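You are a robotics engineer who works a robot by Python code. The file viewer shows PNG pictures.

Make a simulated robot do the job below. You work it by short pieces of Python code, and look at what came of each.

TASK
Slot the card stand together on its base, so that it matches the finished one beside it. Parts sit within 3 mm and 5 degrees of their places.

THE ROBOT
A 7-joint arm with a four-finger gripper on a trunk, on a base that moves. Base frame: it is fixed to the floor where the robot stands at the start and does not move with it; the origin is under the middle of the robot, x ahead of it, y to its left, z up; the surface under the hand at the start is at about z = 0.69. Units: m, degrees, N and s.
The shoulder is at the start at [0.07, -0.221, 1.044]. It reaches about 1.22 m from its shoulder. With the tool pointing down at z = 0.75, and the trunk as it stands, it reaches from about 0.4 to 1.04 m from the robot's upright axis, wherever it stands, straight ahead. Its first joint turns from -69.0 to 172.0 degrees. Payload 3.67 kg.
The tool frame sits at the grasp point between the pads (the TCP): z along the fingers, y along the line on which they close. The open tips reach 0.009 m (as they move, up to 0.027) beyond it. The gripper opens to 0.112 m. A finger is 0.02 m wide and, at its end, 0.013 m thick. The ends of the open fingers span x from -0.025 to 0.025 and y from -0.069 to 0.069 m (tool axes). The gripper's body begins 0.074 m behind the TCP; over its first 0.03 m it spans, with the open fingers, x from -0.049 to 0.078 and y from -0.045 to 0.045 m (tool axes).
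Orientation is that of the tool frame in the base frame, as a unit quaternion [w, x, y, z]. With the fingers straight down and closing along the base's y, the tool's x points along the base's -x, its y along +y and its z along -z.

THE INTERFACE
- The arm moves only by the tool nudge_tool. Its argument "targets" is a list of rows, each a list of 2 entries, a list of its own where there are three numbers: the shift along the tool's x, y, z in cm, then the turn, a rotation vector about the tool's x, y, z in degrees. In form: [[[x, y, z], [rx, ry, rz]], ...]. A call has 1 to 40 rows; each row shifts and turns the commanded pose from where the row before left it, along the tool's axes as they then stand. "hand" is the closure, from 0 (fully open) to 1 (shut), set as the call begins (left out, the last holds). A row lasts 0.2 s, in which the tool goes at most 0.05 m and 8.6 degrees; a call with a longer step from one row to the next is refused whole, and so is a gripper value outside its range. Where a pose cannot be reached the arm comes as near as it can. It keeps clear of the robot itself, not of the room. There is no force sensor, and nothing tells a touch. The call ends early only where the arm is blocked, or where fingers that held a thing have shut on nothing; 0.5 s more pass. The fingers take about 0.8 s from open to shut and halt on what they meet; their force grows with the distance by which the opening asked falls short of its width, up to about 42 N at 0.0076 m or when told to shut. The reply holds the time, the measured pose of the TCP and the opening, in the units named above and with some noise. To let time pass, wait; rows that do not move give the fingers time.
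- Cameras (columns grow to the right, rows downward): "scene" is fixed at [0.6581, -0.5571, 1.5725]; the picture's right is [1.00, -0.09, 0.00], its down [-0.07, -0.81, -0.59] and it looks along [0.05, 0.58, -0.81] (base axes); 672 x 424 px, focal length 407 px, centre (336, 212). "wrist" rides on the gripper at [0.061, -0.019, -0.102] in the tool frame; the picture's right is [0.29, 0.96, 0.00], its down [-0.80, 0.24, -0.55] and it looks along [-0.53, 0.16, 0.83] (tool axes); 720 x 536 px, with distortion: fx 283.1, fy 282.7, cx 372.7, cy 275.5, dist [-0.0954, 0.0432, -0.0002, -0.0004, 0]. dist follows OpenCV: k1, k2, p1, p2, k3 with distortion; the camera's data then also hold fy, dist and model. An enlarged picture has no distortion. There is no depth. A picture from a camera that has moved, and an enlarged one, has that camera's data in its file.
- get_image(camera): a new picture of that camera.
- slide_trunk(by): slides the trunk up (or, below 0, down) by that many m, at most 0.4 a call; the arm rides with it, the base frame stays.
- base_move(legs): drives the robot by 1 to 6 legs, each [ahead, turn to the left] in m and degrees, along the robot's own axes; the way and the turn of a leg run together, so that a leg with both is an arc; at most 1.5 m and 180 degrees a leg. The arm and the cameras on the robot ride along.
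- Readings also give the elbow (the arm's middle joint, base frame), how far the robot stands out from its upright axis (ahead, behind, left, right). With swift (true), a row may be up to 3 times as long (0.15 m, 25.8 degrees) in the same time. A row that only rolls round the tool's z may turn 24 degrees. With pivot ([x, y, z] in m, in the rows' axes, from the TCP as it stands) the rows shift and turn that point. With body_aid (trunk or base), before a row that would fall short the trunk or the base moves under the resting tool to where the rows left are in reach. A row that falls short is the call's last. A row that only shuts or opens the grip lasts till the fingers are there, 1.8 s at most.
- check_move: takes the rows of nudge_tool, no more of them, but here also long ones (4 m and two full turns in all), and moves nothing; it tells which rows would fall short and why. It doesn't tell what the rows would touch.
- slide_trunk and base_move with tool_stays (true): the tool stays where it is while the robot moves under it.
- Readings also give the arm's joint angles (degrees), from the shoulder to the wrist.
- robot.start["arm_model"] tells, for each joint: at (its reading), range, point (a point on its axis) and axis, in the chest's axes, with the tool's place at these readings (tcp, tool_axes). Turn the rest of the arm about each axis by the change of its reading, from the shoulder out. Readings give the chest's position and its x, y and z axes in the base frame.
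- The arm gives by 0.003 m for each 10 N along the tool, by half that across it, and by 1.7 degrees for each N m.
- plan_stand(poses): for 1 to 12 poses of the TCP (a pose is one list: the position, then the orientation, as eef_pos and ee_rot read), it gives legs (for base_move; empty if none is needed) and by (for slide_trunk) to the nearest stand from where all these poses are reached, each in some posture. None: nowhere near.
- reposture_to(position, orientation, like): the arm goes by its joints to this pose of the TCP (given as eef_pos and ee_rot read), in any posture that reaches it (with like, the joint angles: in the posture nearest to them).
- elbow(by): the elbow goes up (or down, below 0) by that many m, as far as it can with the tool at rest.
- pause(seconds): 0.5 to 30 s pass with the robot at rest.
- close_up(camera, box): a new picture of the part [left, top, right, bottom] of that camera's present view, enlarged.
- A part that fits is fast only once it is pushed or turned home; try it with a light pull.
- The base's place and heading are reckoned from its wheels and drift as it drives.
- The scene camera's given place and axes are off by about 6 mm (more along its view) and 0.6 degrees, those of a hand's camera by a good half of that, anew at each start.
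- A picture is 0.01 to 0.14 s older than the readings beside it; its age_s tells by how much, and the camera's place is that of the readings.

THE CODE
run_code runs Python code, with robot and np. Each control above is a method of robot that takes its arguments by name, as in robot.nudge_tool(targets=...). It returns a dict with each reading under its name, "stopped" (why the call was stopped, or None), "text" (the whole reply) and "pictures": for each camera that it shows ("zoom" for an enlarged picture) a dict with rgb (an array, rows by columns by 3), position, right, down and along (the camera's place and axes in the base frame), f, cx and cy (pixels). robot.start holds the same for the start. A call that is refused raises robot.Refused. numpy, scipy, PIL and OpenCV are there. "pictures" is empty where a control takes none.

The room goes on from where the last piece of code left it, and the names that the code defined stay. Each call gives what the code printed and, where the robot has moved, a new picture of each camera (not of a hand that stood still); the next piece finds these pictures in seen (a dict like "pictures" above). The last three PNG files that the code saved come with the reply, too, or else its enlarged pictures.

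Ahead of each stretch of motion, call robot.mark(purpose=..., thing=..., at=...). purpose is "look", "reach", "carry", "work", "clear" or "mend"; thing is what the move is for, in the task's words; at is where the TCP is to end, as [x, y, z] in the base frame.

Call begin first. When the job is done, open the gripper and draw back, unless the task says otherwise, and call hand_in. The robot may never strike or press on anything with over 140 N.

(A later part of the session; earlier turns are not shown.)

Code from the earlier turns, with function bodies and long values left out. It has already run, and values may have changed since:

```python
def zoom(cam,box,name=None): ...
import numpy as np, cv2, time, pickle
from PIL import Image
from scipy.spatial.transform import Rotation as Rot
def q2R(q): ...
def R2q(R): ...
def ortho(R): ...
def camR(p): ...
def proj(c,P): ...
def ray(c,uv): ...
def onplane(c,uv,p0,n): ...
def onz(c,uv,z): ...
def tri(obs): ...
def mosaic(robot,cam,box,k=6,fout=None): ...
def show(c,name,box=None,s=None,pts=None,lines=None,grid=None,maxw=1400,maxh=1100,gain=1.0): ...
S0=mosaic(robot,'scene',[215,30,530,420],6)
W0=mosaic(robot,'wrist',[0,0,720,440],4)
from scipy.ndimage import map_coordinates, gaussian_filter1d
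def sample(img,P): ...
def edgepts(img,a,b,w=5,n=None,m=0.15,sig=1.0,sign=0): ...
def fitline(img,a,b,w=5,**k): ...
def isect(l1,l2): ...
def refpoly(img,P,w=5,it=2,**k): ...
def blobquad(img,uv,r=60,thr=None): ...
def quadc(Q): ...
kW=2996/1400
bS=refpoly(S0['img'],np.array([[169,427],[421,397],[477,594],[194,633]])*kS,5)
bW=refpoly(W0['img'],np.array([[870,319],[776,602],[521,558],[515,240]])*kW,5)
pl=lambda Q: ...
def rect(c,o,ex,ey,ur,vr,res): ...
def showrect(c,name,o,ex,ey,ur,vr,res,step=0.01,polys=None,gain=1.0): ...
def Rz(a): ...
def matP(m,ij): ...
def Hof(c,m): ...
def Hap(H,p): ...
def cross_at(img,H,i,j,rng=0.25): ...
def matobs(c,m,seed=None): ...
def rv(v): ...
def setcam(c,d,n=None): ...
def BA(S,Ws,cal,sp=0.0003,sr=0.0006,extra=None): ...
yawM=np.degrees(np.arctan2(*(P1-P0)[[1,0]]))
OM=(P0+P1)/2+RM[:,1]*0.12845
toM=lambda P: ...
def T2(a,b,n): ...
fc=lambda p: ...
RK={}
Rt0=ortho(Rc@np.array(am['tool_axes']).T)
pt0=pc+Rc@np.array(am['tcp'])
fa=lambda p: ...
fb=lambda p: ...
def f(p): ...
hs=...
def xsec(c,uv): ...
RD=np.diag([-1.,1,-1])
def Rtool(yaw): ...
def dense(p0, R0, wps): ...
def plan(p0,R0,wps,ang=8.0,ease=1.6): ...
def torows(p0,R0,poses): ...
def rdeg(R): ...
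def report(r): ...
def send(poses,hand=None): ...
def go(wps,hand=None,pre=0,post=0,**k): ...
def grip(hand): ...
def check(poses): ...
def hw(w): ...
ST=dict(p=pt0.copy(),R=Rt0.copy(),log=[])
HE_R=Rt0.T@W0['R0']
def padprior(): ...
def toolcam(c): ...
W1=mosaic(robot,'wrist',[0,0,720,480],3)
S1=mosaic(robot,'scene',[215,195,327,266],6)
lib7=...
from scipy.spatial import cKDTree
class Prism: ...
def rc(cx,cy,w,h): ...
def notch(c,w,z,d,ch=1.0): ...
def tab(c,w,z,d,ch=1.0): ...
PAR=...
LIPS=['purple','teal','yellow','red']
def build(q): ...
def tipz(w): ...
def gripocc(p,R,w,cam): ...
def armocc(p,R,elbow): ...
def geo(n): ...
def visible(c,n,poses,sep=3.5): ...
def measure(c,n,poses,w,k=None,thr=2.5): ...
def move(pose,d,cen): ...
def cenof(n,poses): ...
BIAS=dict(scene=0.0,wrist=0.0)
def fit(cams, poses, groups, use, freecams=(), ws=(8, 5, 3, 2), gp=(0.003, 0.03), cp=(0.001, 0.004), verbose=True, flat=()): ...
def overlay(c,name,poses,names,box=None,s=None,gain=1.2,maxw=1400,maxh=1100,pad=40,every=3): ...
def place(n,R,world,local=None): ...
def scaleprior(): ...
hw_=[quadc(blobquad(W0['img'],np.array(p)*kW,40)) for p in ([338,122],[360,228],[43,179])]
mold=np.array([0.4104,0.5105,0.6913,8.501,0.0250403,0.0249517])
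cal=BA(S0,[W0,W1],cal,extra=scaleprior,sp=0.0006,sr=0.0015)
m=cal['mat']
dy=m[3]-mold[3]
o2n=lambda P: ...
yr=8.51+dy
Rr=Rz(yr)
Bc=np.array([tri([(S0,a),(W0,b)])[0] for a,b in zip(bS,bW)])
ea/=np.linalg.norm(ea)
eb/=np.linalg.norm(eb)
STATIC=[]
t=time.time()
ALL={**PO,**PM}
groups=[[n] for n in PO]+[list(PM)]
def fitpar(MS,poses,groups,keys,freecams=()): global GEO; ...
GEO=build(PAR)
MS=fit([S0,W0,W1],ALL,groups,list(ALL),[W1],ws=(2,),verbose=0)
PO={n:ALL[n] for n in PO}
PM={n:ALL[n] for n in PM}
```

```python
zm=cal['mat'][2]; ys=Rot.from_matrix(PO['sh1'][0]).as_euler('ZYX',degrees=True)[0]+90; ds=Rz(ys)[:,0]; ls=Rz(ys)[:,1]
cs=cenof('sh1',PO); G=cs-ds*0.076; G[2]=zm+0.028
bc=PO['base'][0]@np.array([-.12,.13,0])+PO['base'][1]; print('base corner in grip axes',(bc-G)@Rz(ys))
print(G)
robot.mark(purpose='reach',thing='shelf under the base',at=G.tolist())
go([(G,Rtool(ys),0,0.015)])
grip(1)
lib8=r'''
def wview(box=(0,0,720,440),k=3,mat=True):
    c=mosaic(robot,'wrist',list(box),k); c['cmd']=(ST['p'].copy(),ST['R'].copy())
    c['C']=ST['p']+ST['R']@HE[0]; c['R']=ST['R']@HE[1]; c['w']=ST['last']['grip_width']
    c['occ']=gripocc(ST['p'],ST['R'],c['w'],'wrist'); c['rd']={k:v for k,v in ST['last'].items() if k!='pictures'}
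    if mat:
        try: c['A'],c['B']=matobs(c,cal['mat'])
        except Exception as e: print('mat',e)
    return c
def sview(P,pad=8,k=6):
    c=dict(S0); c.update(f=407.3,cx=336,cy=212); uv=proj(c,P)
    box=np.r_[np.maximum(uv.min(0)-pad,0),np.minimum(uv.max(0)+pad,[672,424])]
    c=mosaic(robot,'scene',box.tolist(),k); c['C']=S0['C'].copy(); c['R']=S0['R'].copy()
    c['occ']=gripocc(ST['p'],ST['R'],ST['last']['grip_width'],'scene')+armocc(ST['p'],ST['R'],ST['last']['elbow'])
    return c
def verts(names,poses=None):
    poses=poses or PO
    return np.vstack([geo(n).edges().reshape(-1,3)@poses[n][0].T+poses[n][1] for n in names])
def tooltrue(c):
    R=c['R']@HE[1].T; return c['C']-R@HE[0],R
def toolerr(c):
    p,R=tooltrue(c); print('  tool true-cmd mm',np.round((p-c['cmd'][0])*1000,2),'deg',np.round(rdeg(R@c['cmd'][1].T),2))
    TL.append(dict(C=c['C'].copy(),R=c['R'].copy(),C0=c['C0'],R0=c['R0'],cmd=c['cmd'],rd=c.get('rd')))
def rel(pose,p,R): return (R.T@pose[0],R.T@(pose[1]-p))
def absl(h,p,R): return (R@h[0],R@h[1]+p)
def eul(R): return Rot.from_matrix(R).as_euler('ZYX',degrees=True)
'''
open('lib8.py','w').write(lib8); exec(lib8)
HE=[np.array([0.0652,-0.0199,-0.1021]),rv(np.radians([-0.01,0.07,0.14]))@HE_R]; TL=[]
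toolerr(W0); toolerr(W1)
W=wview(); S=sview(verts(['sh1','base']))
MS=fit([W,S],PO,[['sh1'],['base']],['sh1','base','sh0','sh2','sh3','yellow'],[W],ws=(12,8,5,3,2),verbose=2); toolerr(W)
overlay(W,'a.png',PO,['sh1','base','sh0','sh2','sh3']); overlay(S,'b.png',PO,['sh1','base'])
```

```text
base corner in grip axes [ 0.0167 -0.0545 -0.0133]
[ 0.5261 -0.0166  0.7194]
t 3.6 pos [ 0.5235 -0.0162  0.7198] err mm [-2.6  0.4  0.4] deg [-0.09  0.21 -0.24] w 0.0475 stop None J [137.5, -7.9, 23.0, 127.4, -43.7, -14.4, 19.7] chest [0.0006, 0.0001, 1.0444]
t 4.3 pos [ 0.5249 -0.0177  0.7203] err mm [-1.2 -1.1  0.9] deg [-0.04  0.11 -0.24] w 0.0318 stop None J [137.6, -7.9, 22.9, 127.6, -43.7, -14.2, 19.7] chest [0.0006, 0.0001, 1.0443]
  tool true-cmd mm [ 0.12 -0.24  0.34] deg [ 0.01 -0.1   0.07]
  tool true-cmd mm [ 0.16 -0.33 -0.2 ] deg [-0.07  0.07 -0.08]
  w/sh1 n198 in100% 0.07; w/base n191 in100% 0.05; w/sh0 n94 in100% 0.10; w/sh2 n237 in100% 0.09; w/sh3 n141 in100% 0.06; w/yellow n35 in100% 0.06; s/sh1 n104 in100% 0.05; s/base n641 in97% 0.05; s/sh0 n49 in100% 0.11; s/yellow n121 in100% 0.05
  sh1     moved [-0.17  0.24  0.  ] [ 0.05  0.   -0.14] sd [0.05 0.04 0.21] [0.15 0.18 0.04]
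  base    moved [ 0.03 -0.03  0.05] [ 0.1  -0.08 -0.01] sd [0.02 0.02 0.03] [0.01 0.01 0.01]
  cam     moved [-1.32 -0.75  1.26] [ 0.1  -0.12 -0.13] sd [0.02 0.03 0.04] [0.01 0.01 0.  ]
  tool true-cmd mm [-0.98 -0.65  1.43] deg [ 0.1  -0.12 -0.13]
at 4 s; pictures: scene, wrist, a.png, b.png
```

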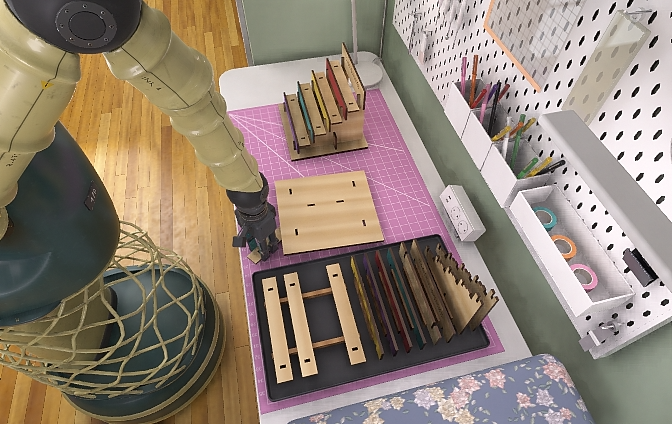

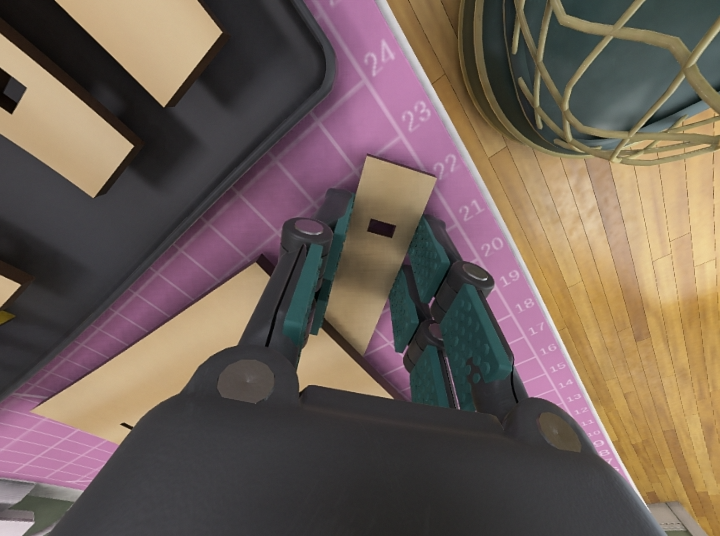

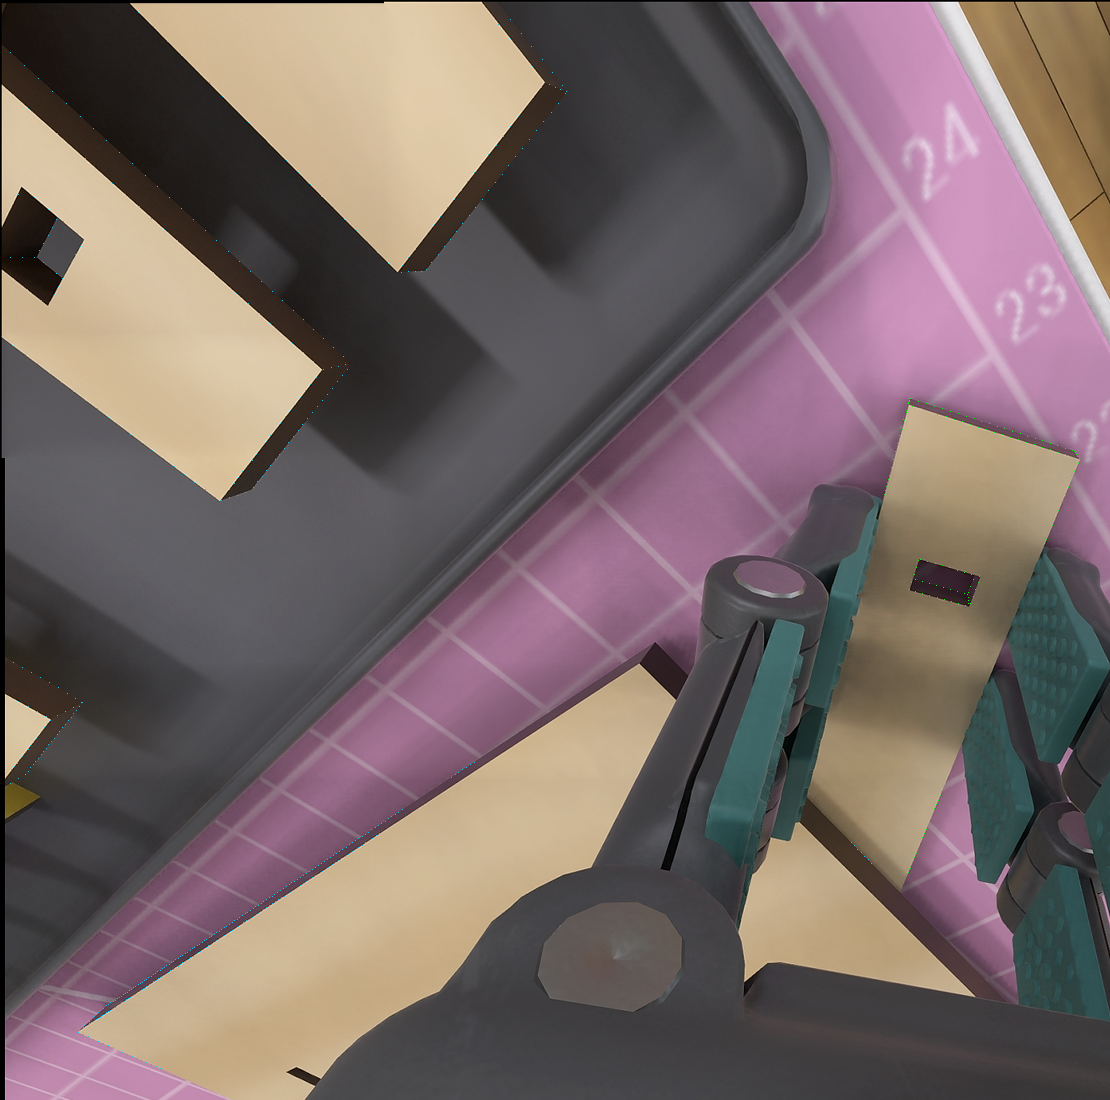

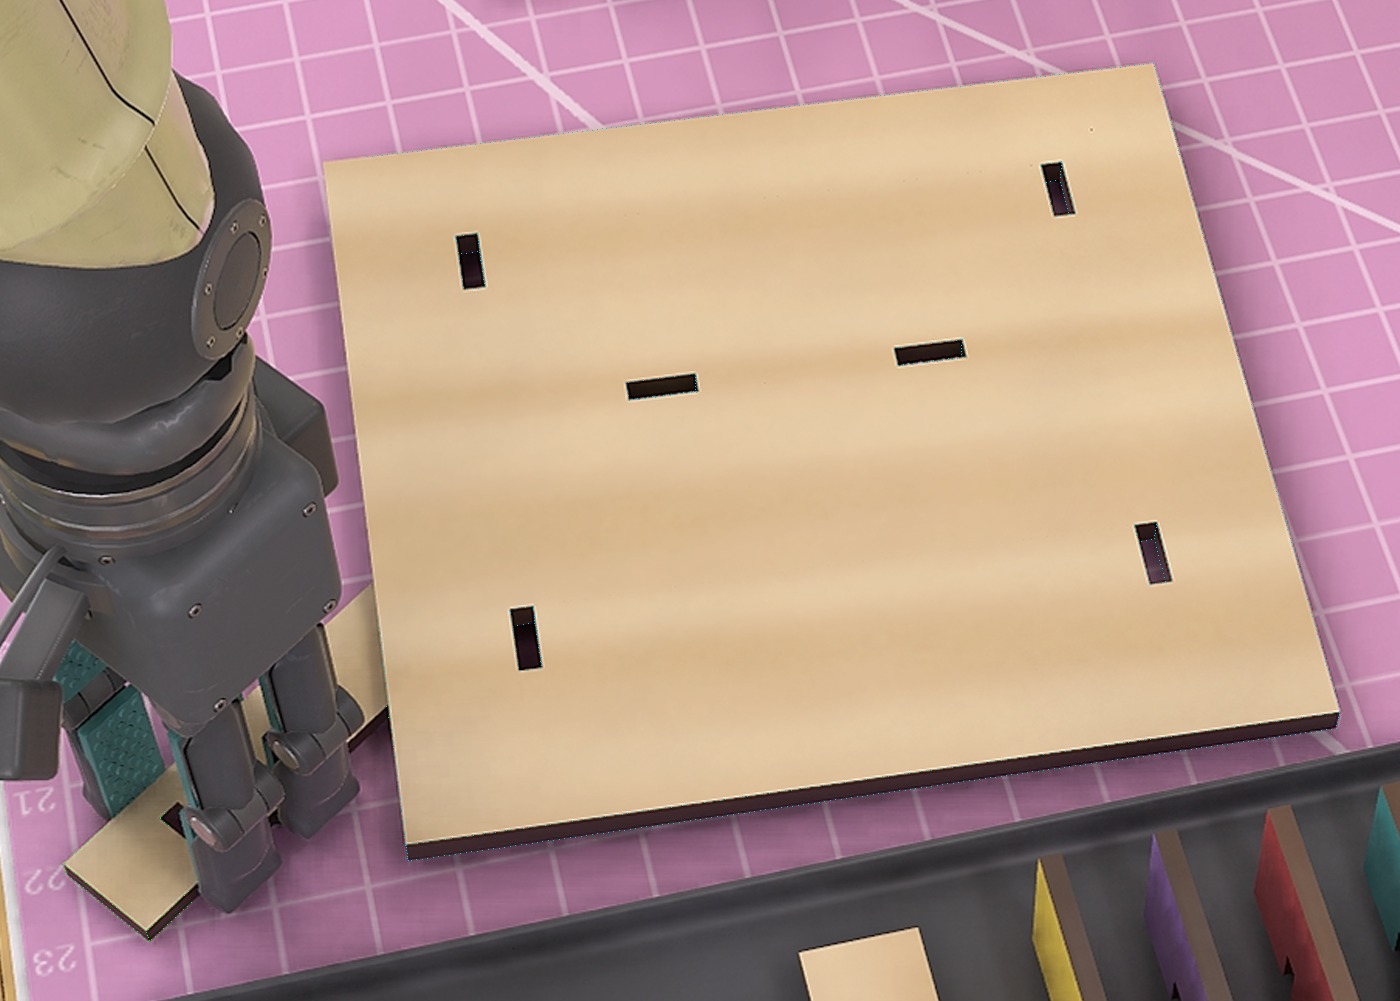

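```python
hold=rel(PO['sh1'],*tooltrue(W))
piv=cs+ds*0.12; piv[2]=zm
Rtilt=rv(ls*np.radians(10)); G1=piv+Rtilt@(G-piv)+[0,0,0.002]; R1=Rtilt@Rtool(ys)
robot.mark(purpose='work',thing='shelf under the base',at=(G1-ds*0.16).tolist())
go([(G1-ds*0.003,R1,0.012,0.012),(G1-ds*0.06,R1,0,0.02)],ang=4)
PO['sh1']=absl(hold,ST['p'],ST['R'])
S=sview(verts(['sh1','base'])); overlay(S,'b.png',PO,['sh1','base'])
```

```text
t 6.5 pos [ 0.4907 -0.0549  0.7532] err mm [ 1.1 -1.1 -1.8] deg [-0.02 -0.06 -0.06] w 0.0318 stop None J [139.9, -2.4, 25.5, 129.8, -41.7, -28.2, 16.7] chest [0.0011, 0.0, 1.0436]
at 6 s; pictures: scene, wrist, b.png
```

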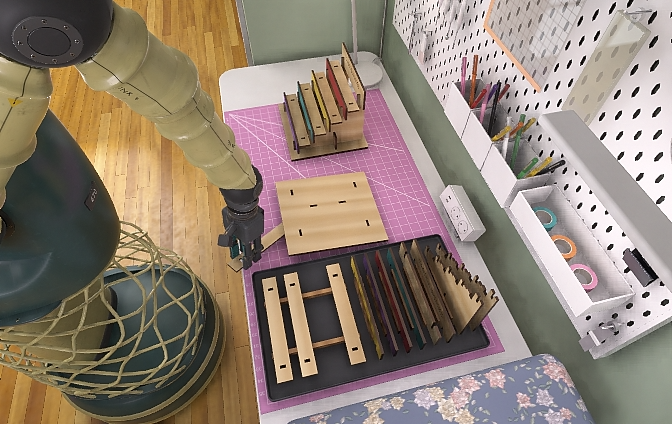

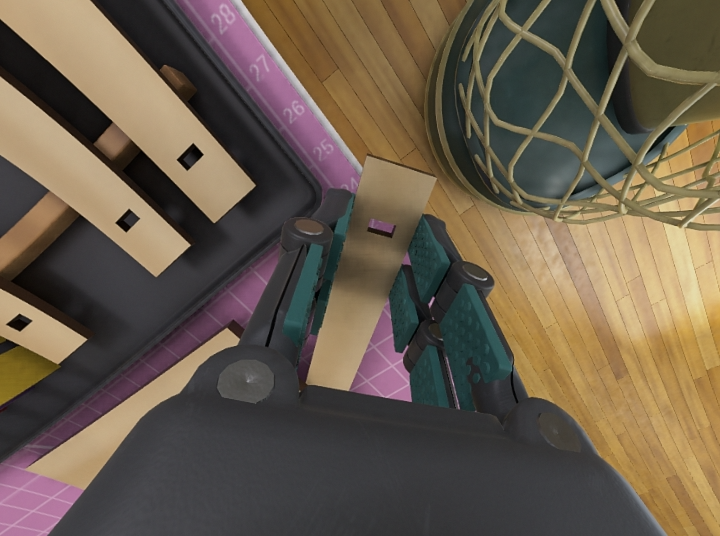

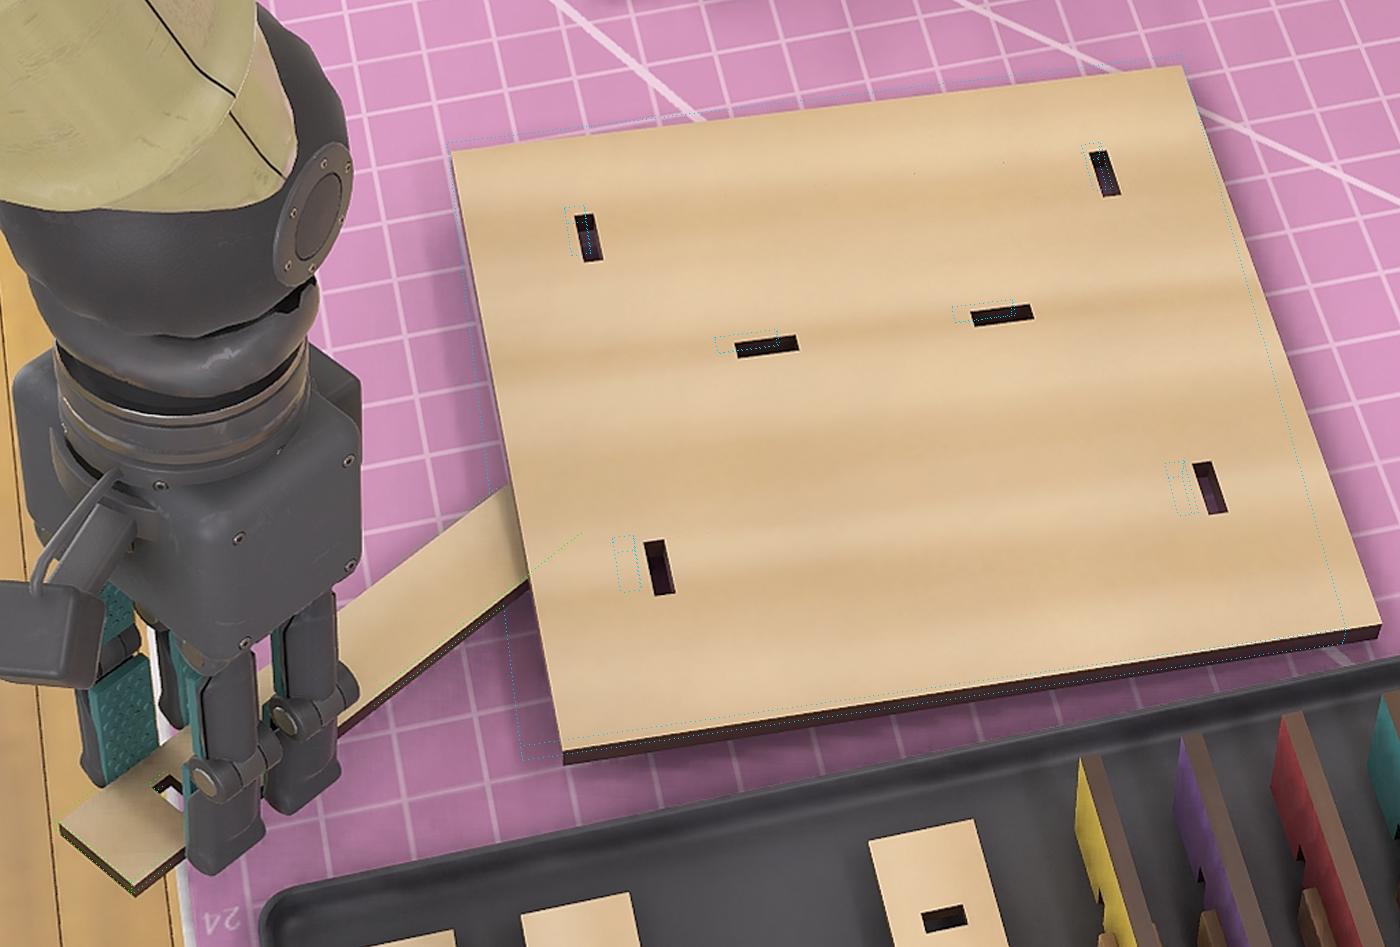

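```python
slot=(cenof('sh2',PO)+cenof('sh0',PO))/2
tgt=place('sh1',Rz(8.6),slot)
Rt=tgt[0]@hold[0].T; pt=tgt[1]-Rt@hold[1]; print(pt,eul(Rt@RD))
Rt=Rtool(98.7)
wps=[(G1-ds*0.162,R1,0.012,0.018),(np.array([0.47,-0.16,0.785]),Rtool(56),0.04,0.035),(pt+[0,0,0.04],Rt,0.025,0.045),(pt+[0,0,0.012],Rt,0,0.02),(pt+[0,0,-0.0003],Rt,0,0.008)]
P=plan(ST['p'],ST['R'],wps); print(len(P)); check(P)
```

```text
[ 0.6737 -0.2903  0.7387] [98.6147 -0.22   -0.3188]
17
every row is in reach
at 6 s; pictures: scene, wrist
```

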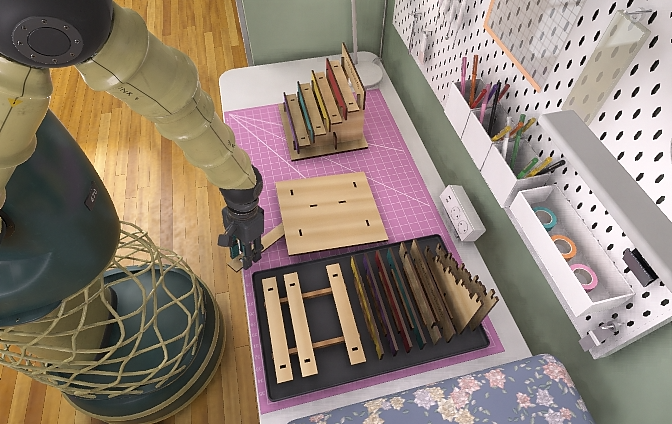

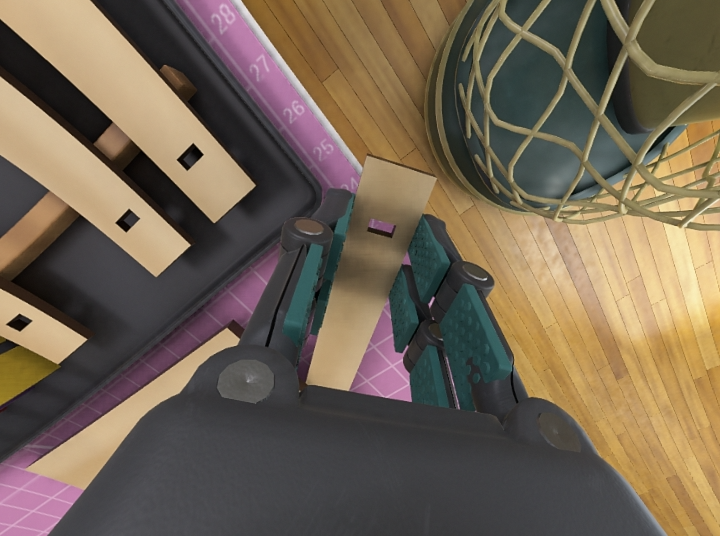

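```python
robot.mark(purpose='work',thing='shelf under the base',at=wps[0][0].tolist())
go(wps[:1])
PO['sh1']=absl(hold,ST['p'],ST['R'])
S=sview(verts(['sh1','base'])); print(overlay(S,'b.png',PO,['sh1','base'],box=[0,0,S['img'].shape[1],S['img'].shape[0]],s=1.3))
```

```text
t 8.6 pos [ 0.416  -0.1285  0.754 ] err mm [-2.1 -1.9 -1. ] deg [-0.16  0.   -0.05] w 0.0318 stop None J [144.0, -2.6, 18.3, 141.6, -48.5, -18.1, 19.7] chest [0.0017, -0.0007, 1.0445]
None
at 9 s; pictures: scene, wrist, b.png
```

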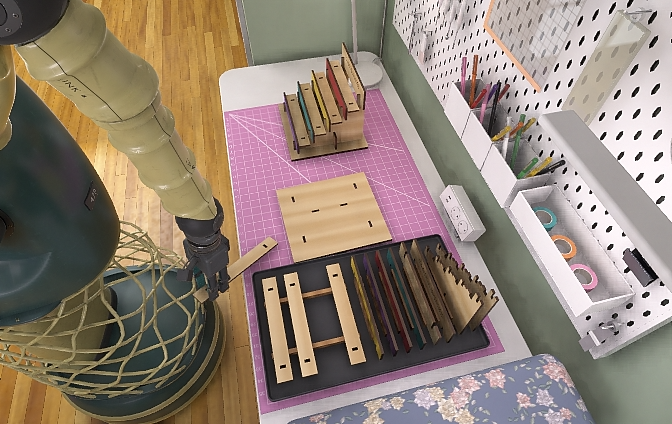

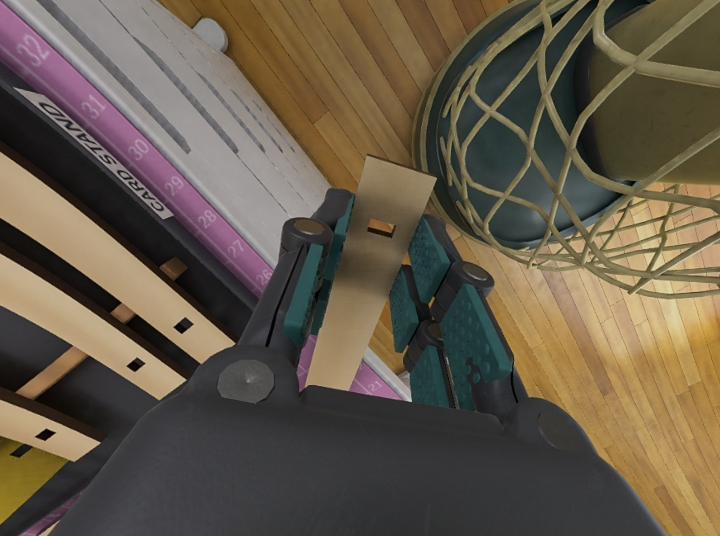

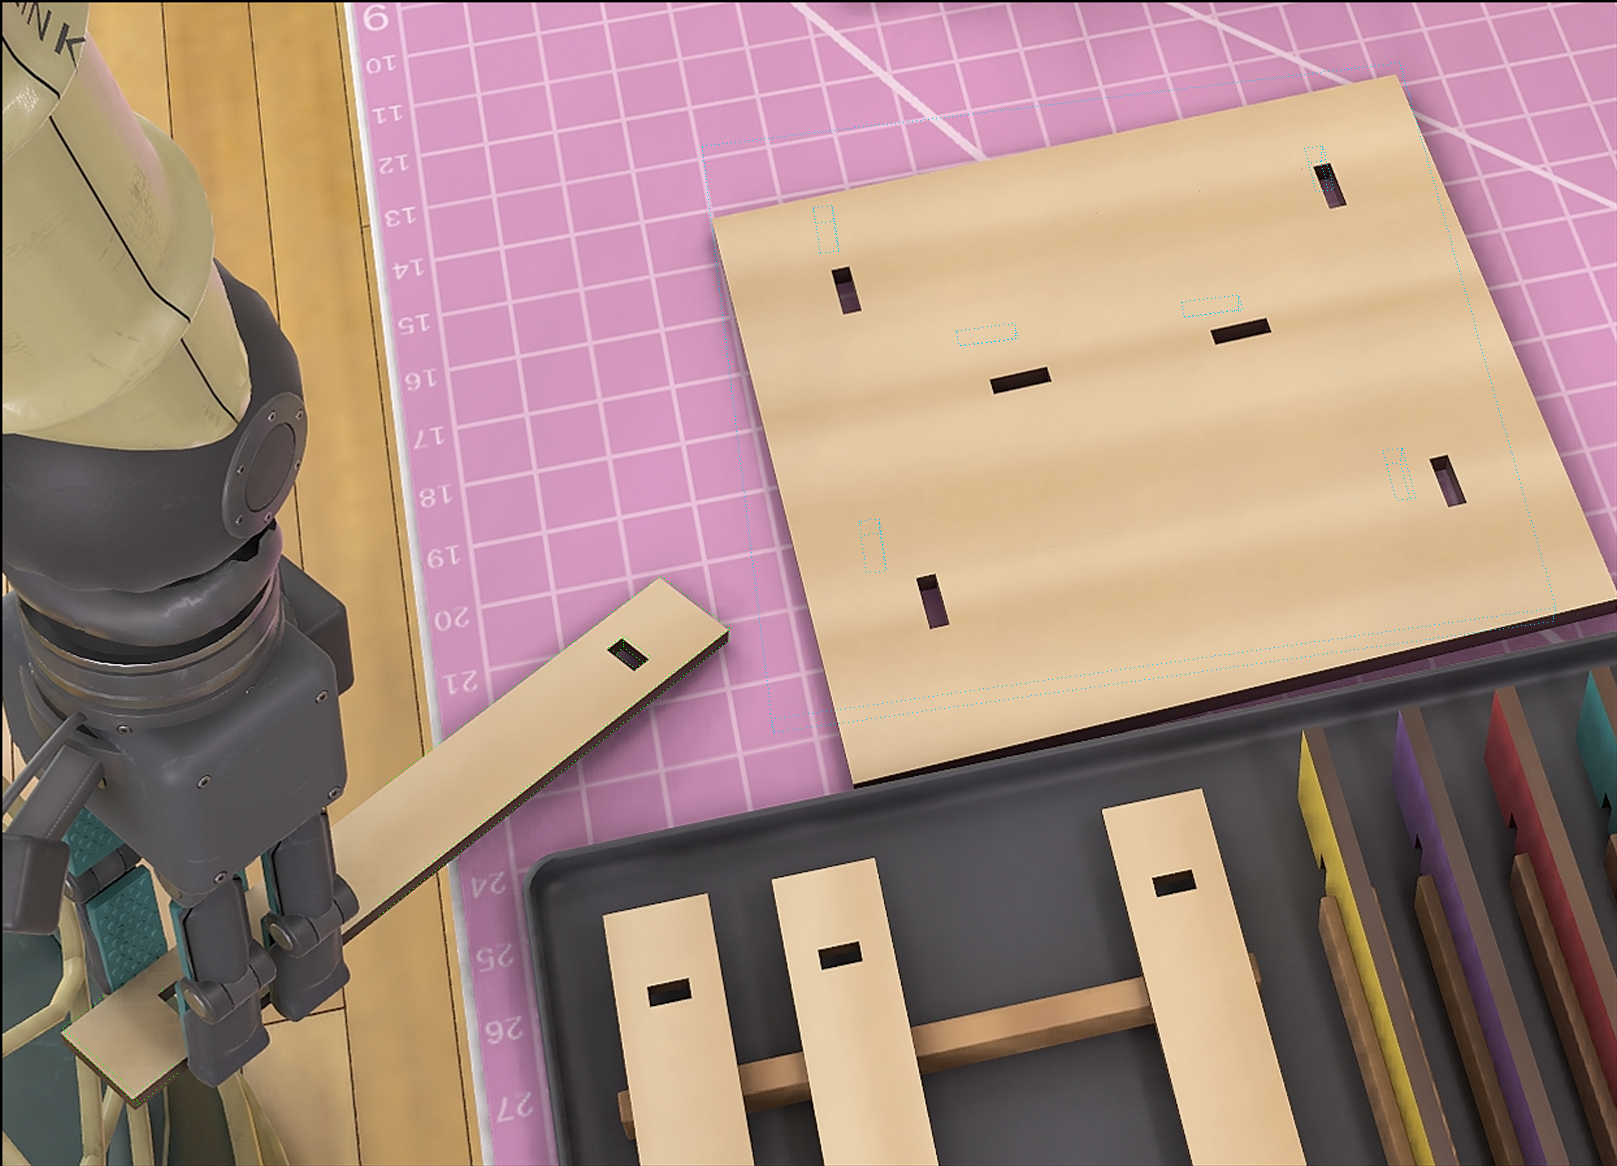

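```python
Hh=onz(S,np.array([[846,289],[1330,185],[1448,481],[933,601]])/1.3,zm+0.009)
d=Hh[0]+Hh[1]-Hh[2]-Hh[3]; PO['base']=place('base',Rz(np.degrees(np.arctan2(d[1],d[0]))),Hh.mean(0),[7.5,0,0])
fit([S],PO,[['base']],['base'],verbose=2); print(PO['base'][1],eul(PO['base'][0]))
robot.mark(purpose='carry',thing='shelf from under the base',at=pt.tolist())
go(wps[1:])
PO['sh1']=absl(hold,ST['p'],ST['R'])
W=wview(); S=sview(verts(['sh1','sh0','sh2']))
MS=fit([W,S],PO,[['sh1']],['sh1','sh0','sh2','sh3','yellow','purple','red','teal'],[W],ws=(16,8,5,3,2),verbose=2); toolerr(W)
overlay(W,'a.png',PO,['sh1','sh0','sh2','sh3','yellow'],maxh=700); overlay(S,'b.png',PO,['sh1','sh0','sh2'],maxh=800)
```

```text
s/base n567 in96% 0.05
  base    moved [-0.15 -0.06  0.  ] [ 0.   -0.    0.01] sd [0.03 0.15 0.21] [0.03 0.03 0.02]
[0.7072 0.0763 0.7004] [100.7043  -0.0028  -0.0039]
t 11.2 pos [ 0.6731 -0.2914  0.7383] err mm [-0.6 -1.1 -0.1] deg [ 0.09 -0.07  0.06] w 0.0318 stop None J [132.3, 33.0, 18.2, 113.3, -63.7, -40.1, -53.9] chest [0.0009, -0.0003, 1.0443]
  w/sh1 n158 in100% 0.04; w/sh0 n218 in100% 0.12; w/sh2 n173 in100% 0.09; w/sh3 n252 in100% 0.16; w/yellow n284 in100% 0.14; w/purple n203 in100% 0.11; w/red n136 in100% 0.09; w/teal n89 in100% 0.19; s/sh1 n48 in87% 0.24; s/sh0 n35 in100% 0.08; s/sh2 n204 in98% 0.18; s/sh3 n172 in98% 0.17; s/yellow n219 in80% 0.12; s/purple n155 in100% 0.15; s/red n44 in100% 0.07
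  sh1     moved [-0.24 -1.78  1.34] [ 0.63 -0.1  -0.02] sd [0.07 0.04 0.26] [0.19 0.26 0.05]
  cam     moved [-0.33 -2.3   0.28] [ 0.21 -0.07  0.09] sd [0.02 0.01 0.01] [0.01 0.01 0.  ]
  tool true-cmd mm [-0.29 -1.97  0.47] deg [ 0.21 -0.07  0.09]
at 11 s; pictures: scene, wrist, a.png, b.png
```

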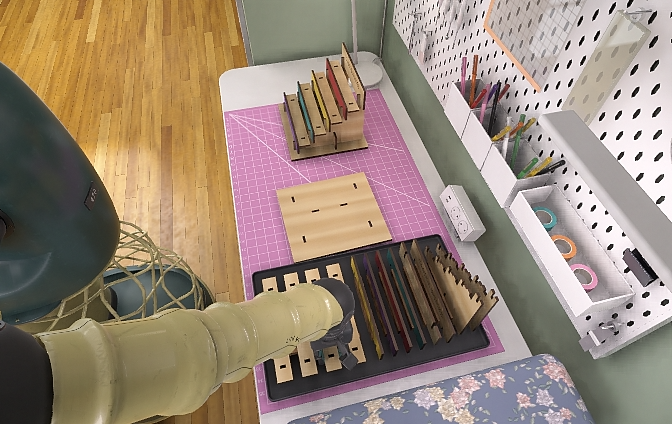

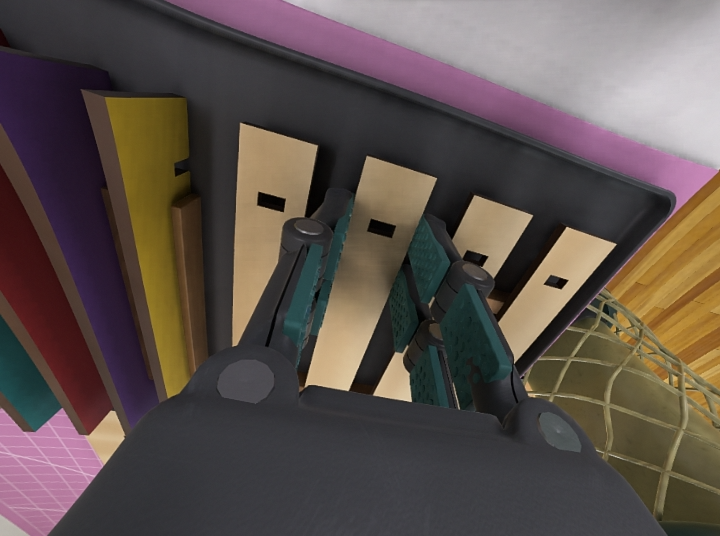

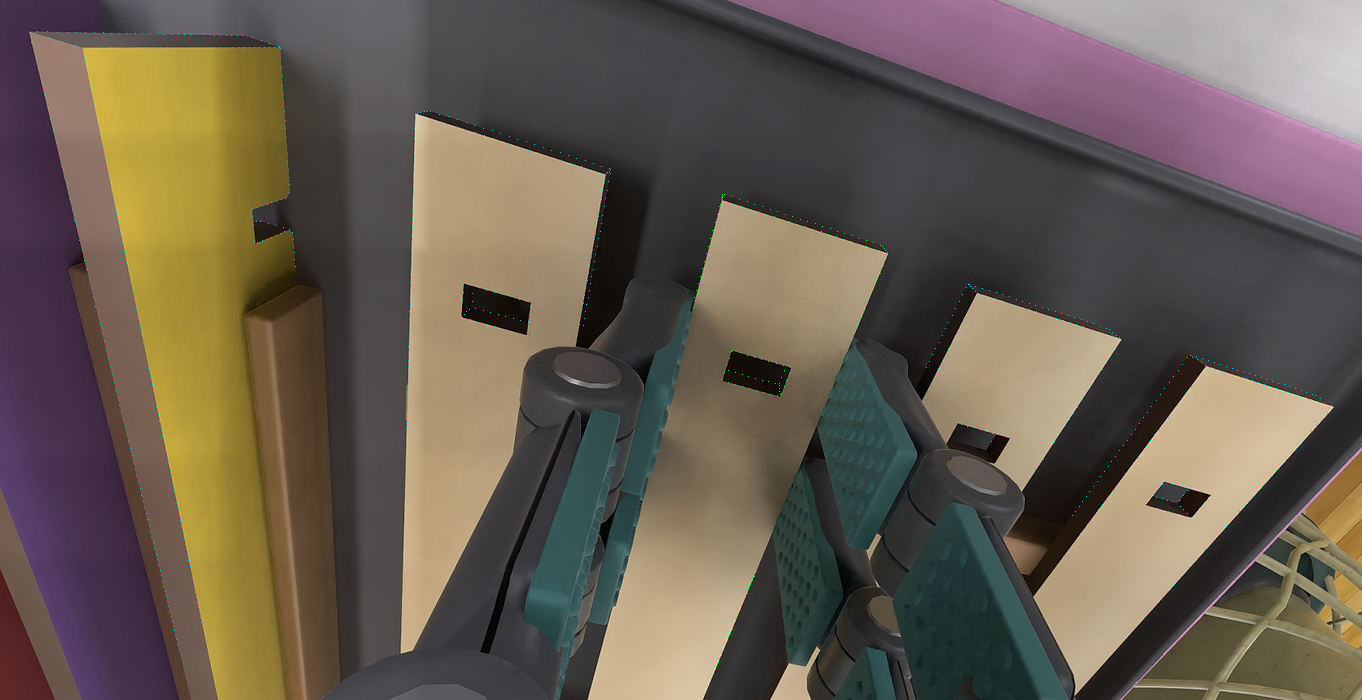

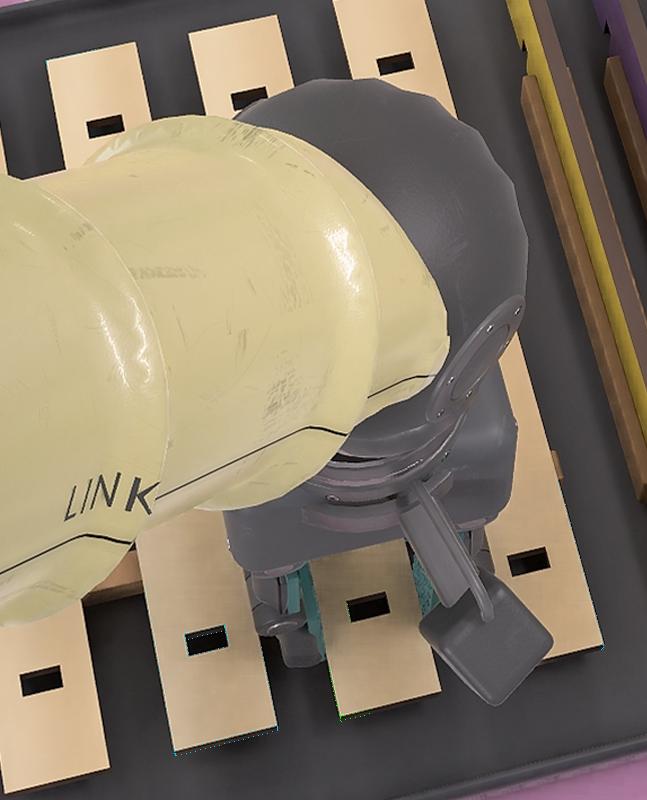

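```python
robot.mark(purpose='clear',thing='shelf from under the base',at=(ST['p']+[0,0,0.02]).tolist())
go([(ST['p']+[0,0,0.02],ST['R'],0,0.02)],hand=hw(0.041),pre=2)
def topcen(n):
    g=GEO[n]; return PO[n][0]@np.array([g.o[0],0,g.o[2]+g.hi[1]-.5])/1000+PO[n][1]
Gb=topcen('brace')+[0,0,0.0255-0.027]; Rb=Rtool(98.6); print(Gb)
robot.mark(purpose='reach',thing='cross brace',at=Gb.tolist())
go([(np.r_[ST['p'][:2]+[0.005,0.005],0.815],Rb,0.04,0.04),(Gb+[0,0,0.062],Rb,0.025,0.045),(Gb+[0,0,0.034],Rb,0,0.02)],hand=hw(0.019))
W=wview()
RACK=['yellow','purple','red','teal','brace','header','s1','s2']
MS=fit([W],PO,[],RACK+['sh0'],[W],ws=(16,8,5,3,2),verbose=2); toolerr(W)
overlay(W,'a.png',PO,RACK,maxh=800)
```

```text
t 12.9 pos [ 0.6732 -0.2892  0.7567] err mm [-0.5  1.1 -1.7] deg [ 0.09 -0.07  0.06] w 0.0404 stop None J [134.0, 33.4, 18.4, 113.6, -62.4, -41.6, -54.8] chest [0.0009, -0.0002, 1.0443]
[ 0.8866 -0.18    0.7525]
t 15.3 pos [ 0.8864 -0.1804  0.7866] err mm [-0.2 -0.4  0.1] deg [0.   0.   0.16] w 0.0195 stop None J [118.2, 20.1, 33.8, 79.3, -48.3, -56.7, -66.2] chest [-0.0002, -0.0005, 1.0436]
  w/yellow n162 in99% 0.15; w/purple n237 in83% 0.07; w/red n242 in100% 0.24; w/teal n251 in99% 0.16; w/brace n283 in92% 0.25; w/header n147 in93% 0.08; w/s1 n660 in88% 0.22; w/s2 n601 in85% 0.17; w/sh0 n272 in99% 0.24
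  cam     moved [ 0.38 -1.99  0.04] [0.25 0.05 0.19] sd [0.01 0.01 0.01] [0. 0. 0.]
  tool true-cmd mm [ 0.09 -1.65  0.33] deg [0.25 0.05 0.19]
at 15 s; pictures: scene, wrist, a.png
```

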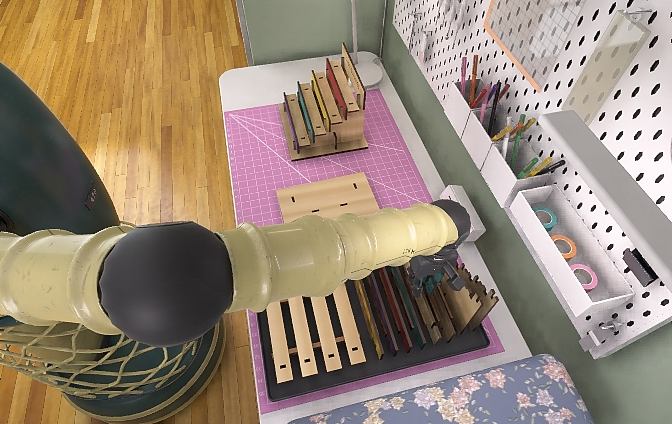

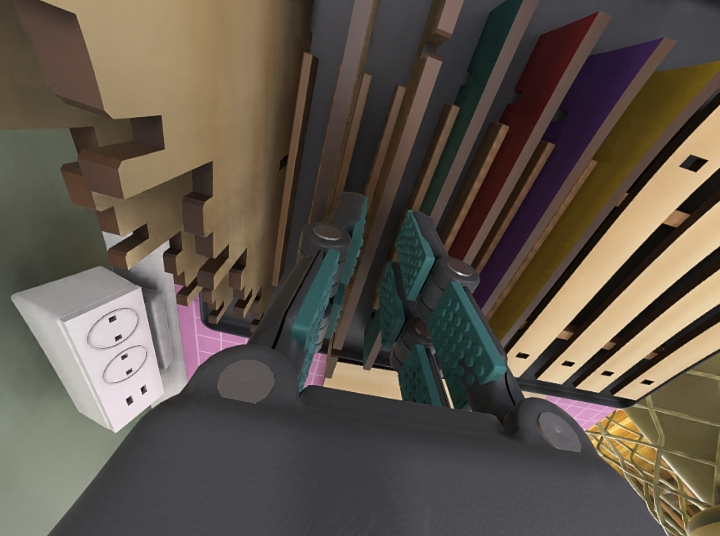

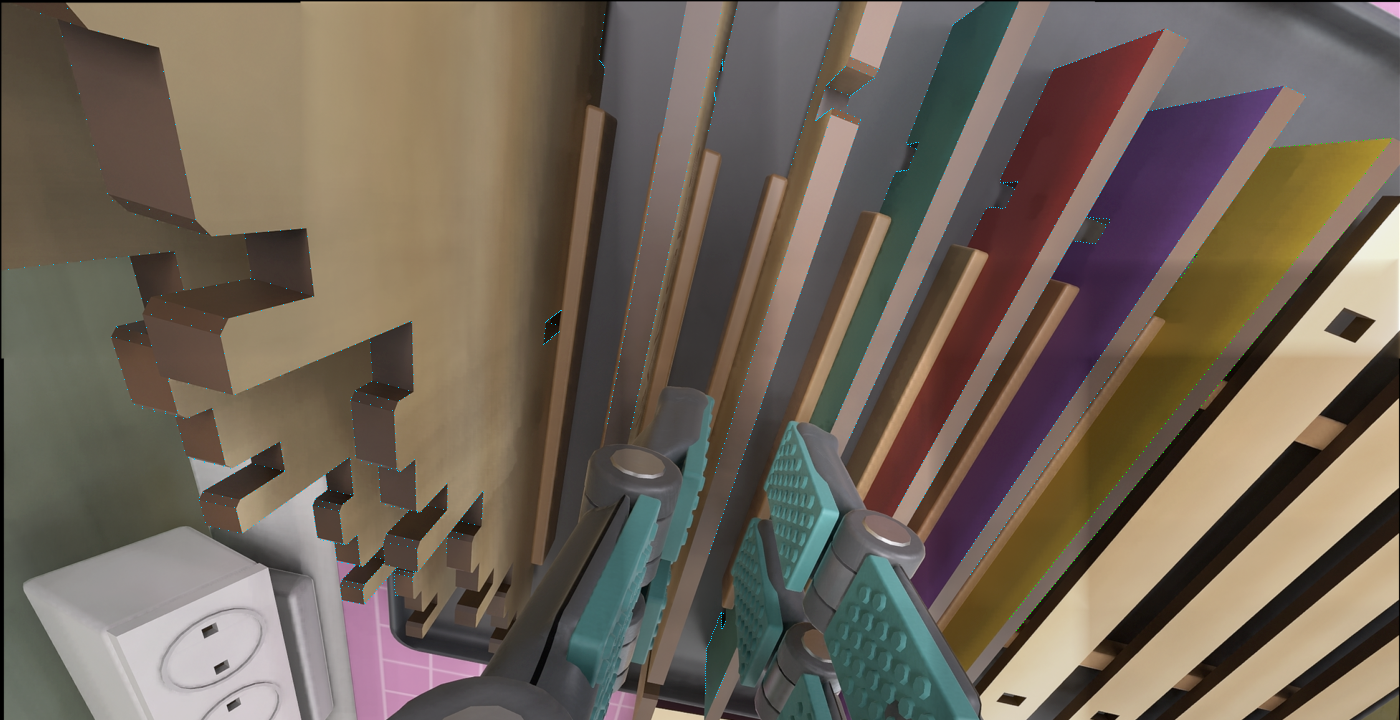

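```python
lib9=r'''
def cloud(g,step=3.0):
    if not hasattr(g,'_c'):
        u=np.arange(g.lo[0],g.hi[0],step); v=np.arange(g.lo[1],g.hi[1],step); U=np.stack(np.meshgrid(u,v),-1).reshape(-1,2)
        ij=((U-g.lo)/g.res).astype(int); U=U[g.mask()[ij[:,1],ij[:,0]]]
        ws=np.linspace(-g.t/2,g.t/2,max(2,int(g.t/8)))
        F=np.vstack([np.c_[U,np.full(len(U),w)] for w in ws]); g._c=np.vstack([(F@g.M.T+g.o)/1000,g.samples(2.0)[0]])
    return g._c
def handcloud(w):
    h=w*500; tz=tipz(w)*1000; YZ=[[0,1,0],[0,0,1],[1,0,0]]; out=[]
    for s in(-1,1):
        pr=[(h,tz+1),(h+13,tz+1),(h+13,tz-39),(h+21,tz-44),(h+21,tz-52),(37,-75),(22,-75),(h,tz-47)]
        out.append(Prism([[(s*y,z) for y,z in pr]],51,YZ,[0,0,0],0.5))
    out+=[Prism([rc(0,-160,78,172)],60,YZ,[0,0,0],1),Prism([rc(0,-115,50,60)],22,YZ,[-38,0,0],1),Prism([rc(-20,-114,44,42)],44,YZ,[73,0,0],1)]
    return np.vstack([cloud(g,4.0) for g in out])
def clearance(P,held=None,h=None,w=0.006,skip=()):
    names=[n for n in ALLP() if n!=held and n not in skip]; A=ALLP()
    pts=[cloud(geo(n))@A[n][0].T+A[n][1] for n in names]; lab=np.concatenate([[i]*len(p) for i,p in enumerate(pts)]); T=cKDTree(np.vstack(pts))
    H=handcloud(w); out=[]
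    for p,R in P:
        d,i=T.query(H@R.T+p,distance_upper_bound=0.06); j=d.argmin(); s='%.0f%s'%(d[j]*1000,names[lab[i[j]]][:4]) if np.isfinite(d[j]) else '-'
        if held:
            ps=absl(h,p,R); d,i=T.query(cloud(geo(held))@ps[0].T+ps[1],distance_upper_bound=0.06); j=d.argmin(); s+='/'+('%.0f%s'%(d[j]*1000,names[lab[i[j]]][:4]) if np.isfinite(d[j]) else '-')
        out.append(s)
    print('clear hand/part:',' '.join(out))
def ALLP(): return {**PO,**PM}
def flip(n):
    c=cenof(n,PO); ax=PO[n][0][:,2]; PO[n]=move(PO[n],np.r_[0,0,0,ax*np.pi],c)
def toolfor(h,dz=0,da=0,db=0):
    Rb,pb=PO['base']; R=Rb@h[0].T; return pb+Rb@np.array([da,db,dz])-R@h[1],R
def keypts(n):
    g=GEO[n]
    if n=='brace': return np.array([[20,40,-8.5],[20,-40,-8.5]])/1000
    if n in('s1','s2'): return np.array([[-60,g.o[1],-8.5],[75,g.o[1],-8.5]])/1000
    if n.startswith('sh'): return np.array([[g.o[0],90,g.o[2]-3],[g.o[0],-90,g.o[2]-3]])/1000
    return np.array([[g.o[0],90,g.o[2]],[g.o[0],-90,g.o[2]]])/1000
def offs(n,pr=True,ref='base'):
    R,p=rel(PO[n],PO[ref][1],PO[ref][0]); K=keypts(n); d=(K@R.T+p-K)*1000
    if pr: print('  %-7s off (a,b,z) mm'%n,np.round(d[0],2),np.round(d[1],2),'rot deg',np.round(rdeg(R),2))
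    return d,rdeg(R)
'''
open('lib9.py','w').write(lib9); exec(lib9)
Wr=W
MS=fit([W,S0,W0],PO,[[n] for n in RACK],RACK+['sh0'],[W],ws=(3,2),verbose=1)
go([(Gb+[0,0.001,0],Rb,0,0.015)])
grip(1)
W=wview()
MS=fit([W],PO,[['brace']],RACK+['sh0'],[W],ws=(16,8,5,3,2),verbose=2); toolerr(W)
flip('brace'); hold=rel(PO['brace'],*tooltrue(W))
pt,Rt=toolfor(hold,0.012); print(pt,eul(Rt@RD))
overlay(W,'a.png',PO,['brace']+RACK,maxh=800)
wps=[(ST['p']+[0,0,0.095],ST['R'],0.035,0.025),(np.r_[0.80,-0.08,0.845],Rtool(72),0.04,0.045),(pt+[0,0,0.045],Rt,0.03,0.045),(pt,Rt,0,0.015)]
P=plan(ST['p'],ST['R'],wps); clearance(P,'brace',hold); check(P);
```

```text
yellow  moved [ 0.   -0.   -0.02] [-0.02  0.01 -0.  ] sd [0.01 0.02 0.03] [0.02 0.04 0.01]
  purple  moved [-0.05 -0.05  0.  ] [-0.08  0.18 -0.01] sd [0.02 0.02 0.03] [0.02 0.03 0.01]
  red     moved [-0.02 -0.03  0.05] [-0.05  0.03 -0.01] sd [0.01 0.02 0.03] [0.03 0.03 0.01]
  teal    moved [-0.01 -0.02 -0.03] [-0.05  0.06 -0.01] sd [0.01 0.02 0.04] [0.03 0.02 0.01]
  brace   moved [ 0.02  0.03 -0.05] [-0.01 -0.03  0.  ] sd [0.01 0.02 0.04] [0.03 0.02 0.01]
  header  moved [-0.01 -0.02  0.01] [-0.01  0.02  0.  ] sd [0.02 0.03 0.06] [0.03 0.02 0.01]
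  s1      moved [-0.    0.01 -0.  ] [-0.    0.   -0.01] sd [0.01 0.01 0.01] [0.01 0.01 0.01]
  s2      moved [-0.   -0.01  0.  ] [-0.01  0.01 -0.01] sd [0.01 0.01 0.02] [0.01 0.01 0.01]
  cam     moved [-0.02  0.02  0.02] [-0.02 -0.01 -0.01] sd [0.02 0.02 0.01] [0.01 0.01 0.  ]
t 16.6 pos [ 0.8865 -0.1807  0.7524] err mm [-0.1 -1.7 -0.1] deg [ 0.09 -0.07  0.16] w 0.0195 stop None J [115.9, 19.4, 33.0, 78.7, -48.7, -54.4, -66.2] chest [-0.0001, -0.0005, 1.0436]
t 17.1 pos [ 0.8863 -0.1807  0.7526] err mm [-0.3 -1.7  0.1] deg [0.16 0.01 0.16] w 0.0062 stop None J [116.0, 19.5, 33.0, 78.8, -48.6, -54.4, -66.1] chest [-0.0, -0.0005, 1.0436]
  w/yellow n110 in100% 0.14; w/purple n129 in99% 0.10; w/red n155 in98% 0.14; w/teal n130 in96% 0.19; w/brace n116 in94% 0.05; w/header n123 in92% 0.20; w/s1 n127 in86% 0.34; w/s2 n41 in82% 0.23; w/sh0 n102 in100% 0.50
  brace   moved [ 0.32 -1.03  0.67] [-0.2  -0.4   0.01] sd [0.1  0.22 0.57] [0.51 0.06 0.11]
  cam     moved [ 0.5  -0.71  0.05] [0.24 0.02 0.17] sd [0.01 0.03 0.01] [0.01 0.01 0.01]
  tool true-cmd mm [ 0.28 -0.37  0.32] deg [0.24 0.02 0.17]
[0.7051 0.0958 0.7607] [10.8644 -0.5236  0.3198]
clear hand/part: 12head/25teal 12head/25head 26head/25head 45s1/33head -/51teal -/49teal -/49purp -/45purp -/41yell -/42yell -/- -/- -/59base -/54base -/39base 51base/21base 37base/8base 33base/4base
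every row is in reach
at 17 s; pictures: scene, wrist, a.png
```

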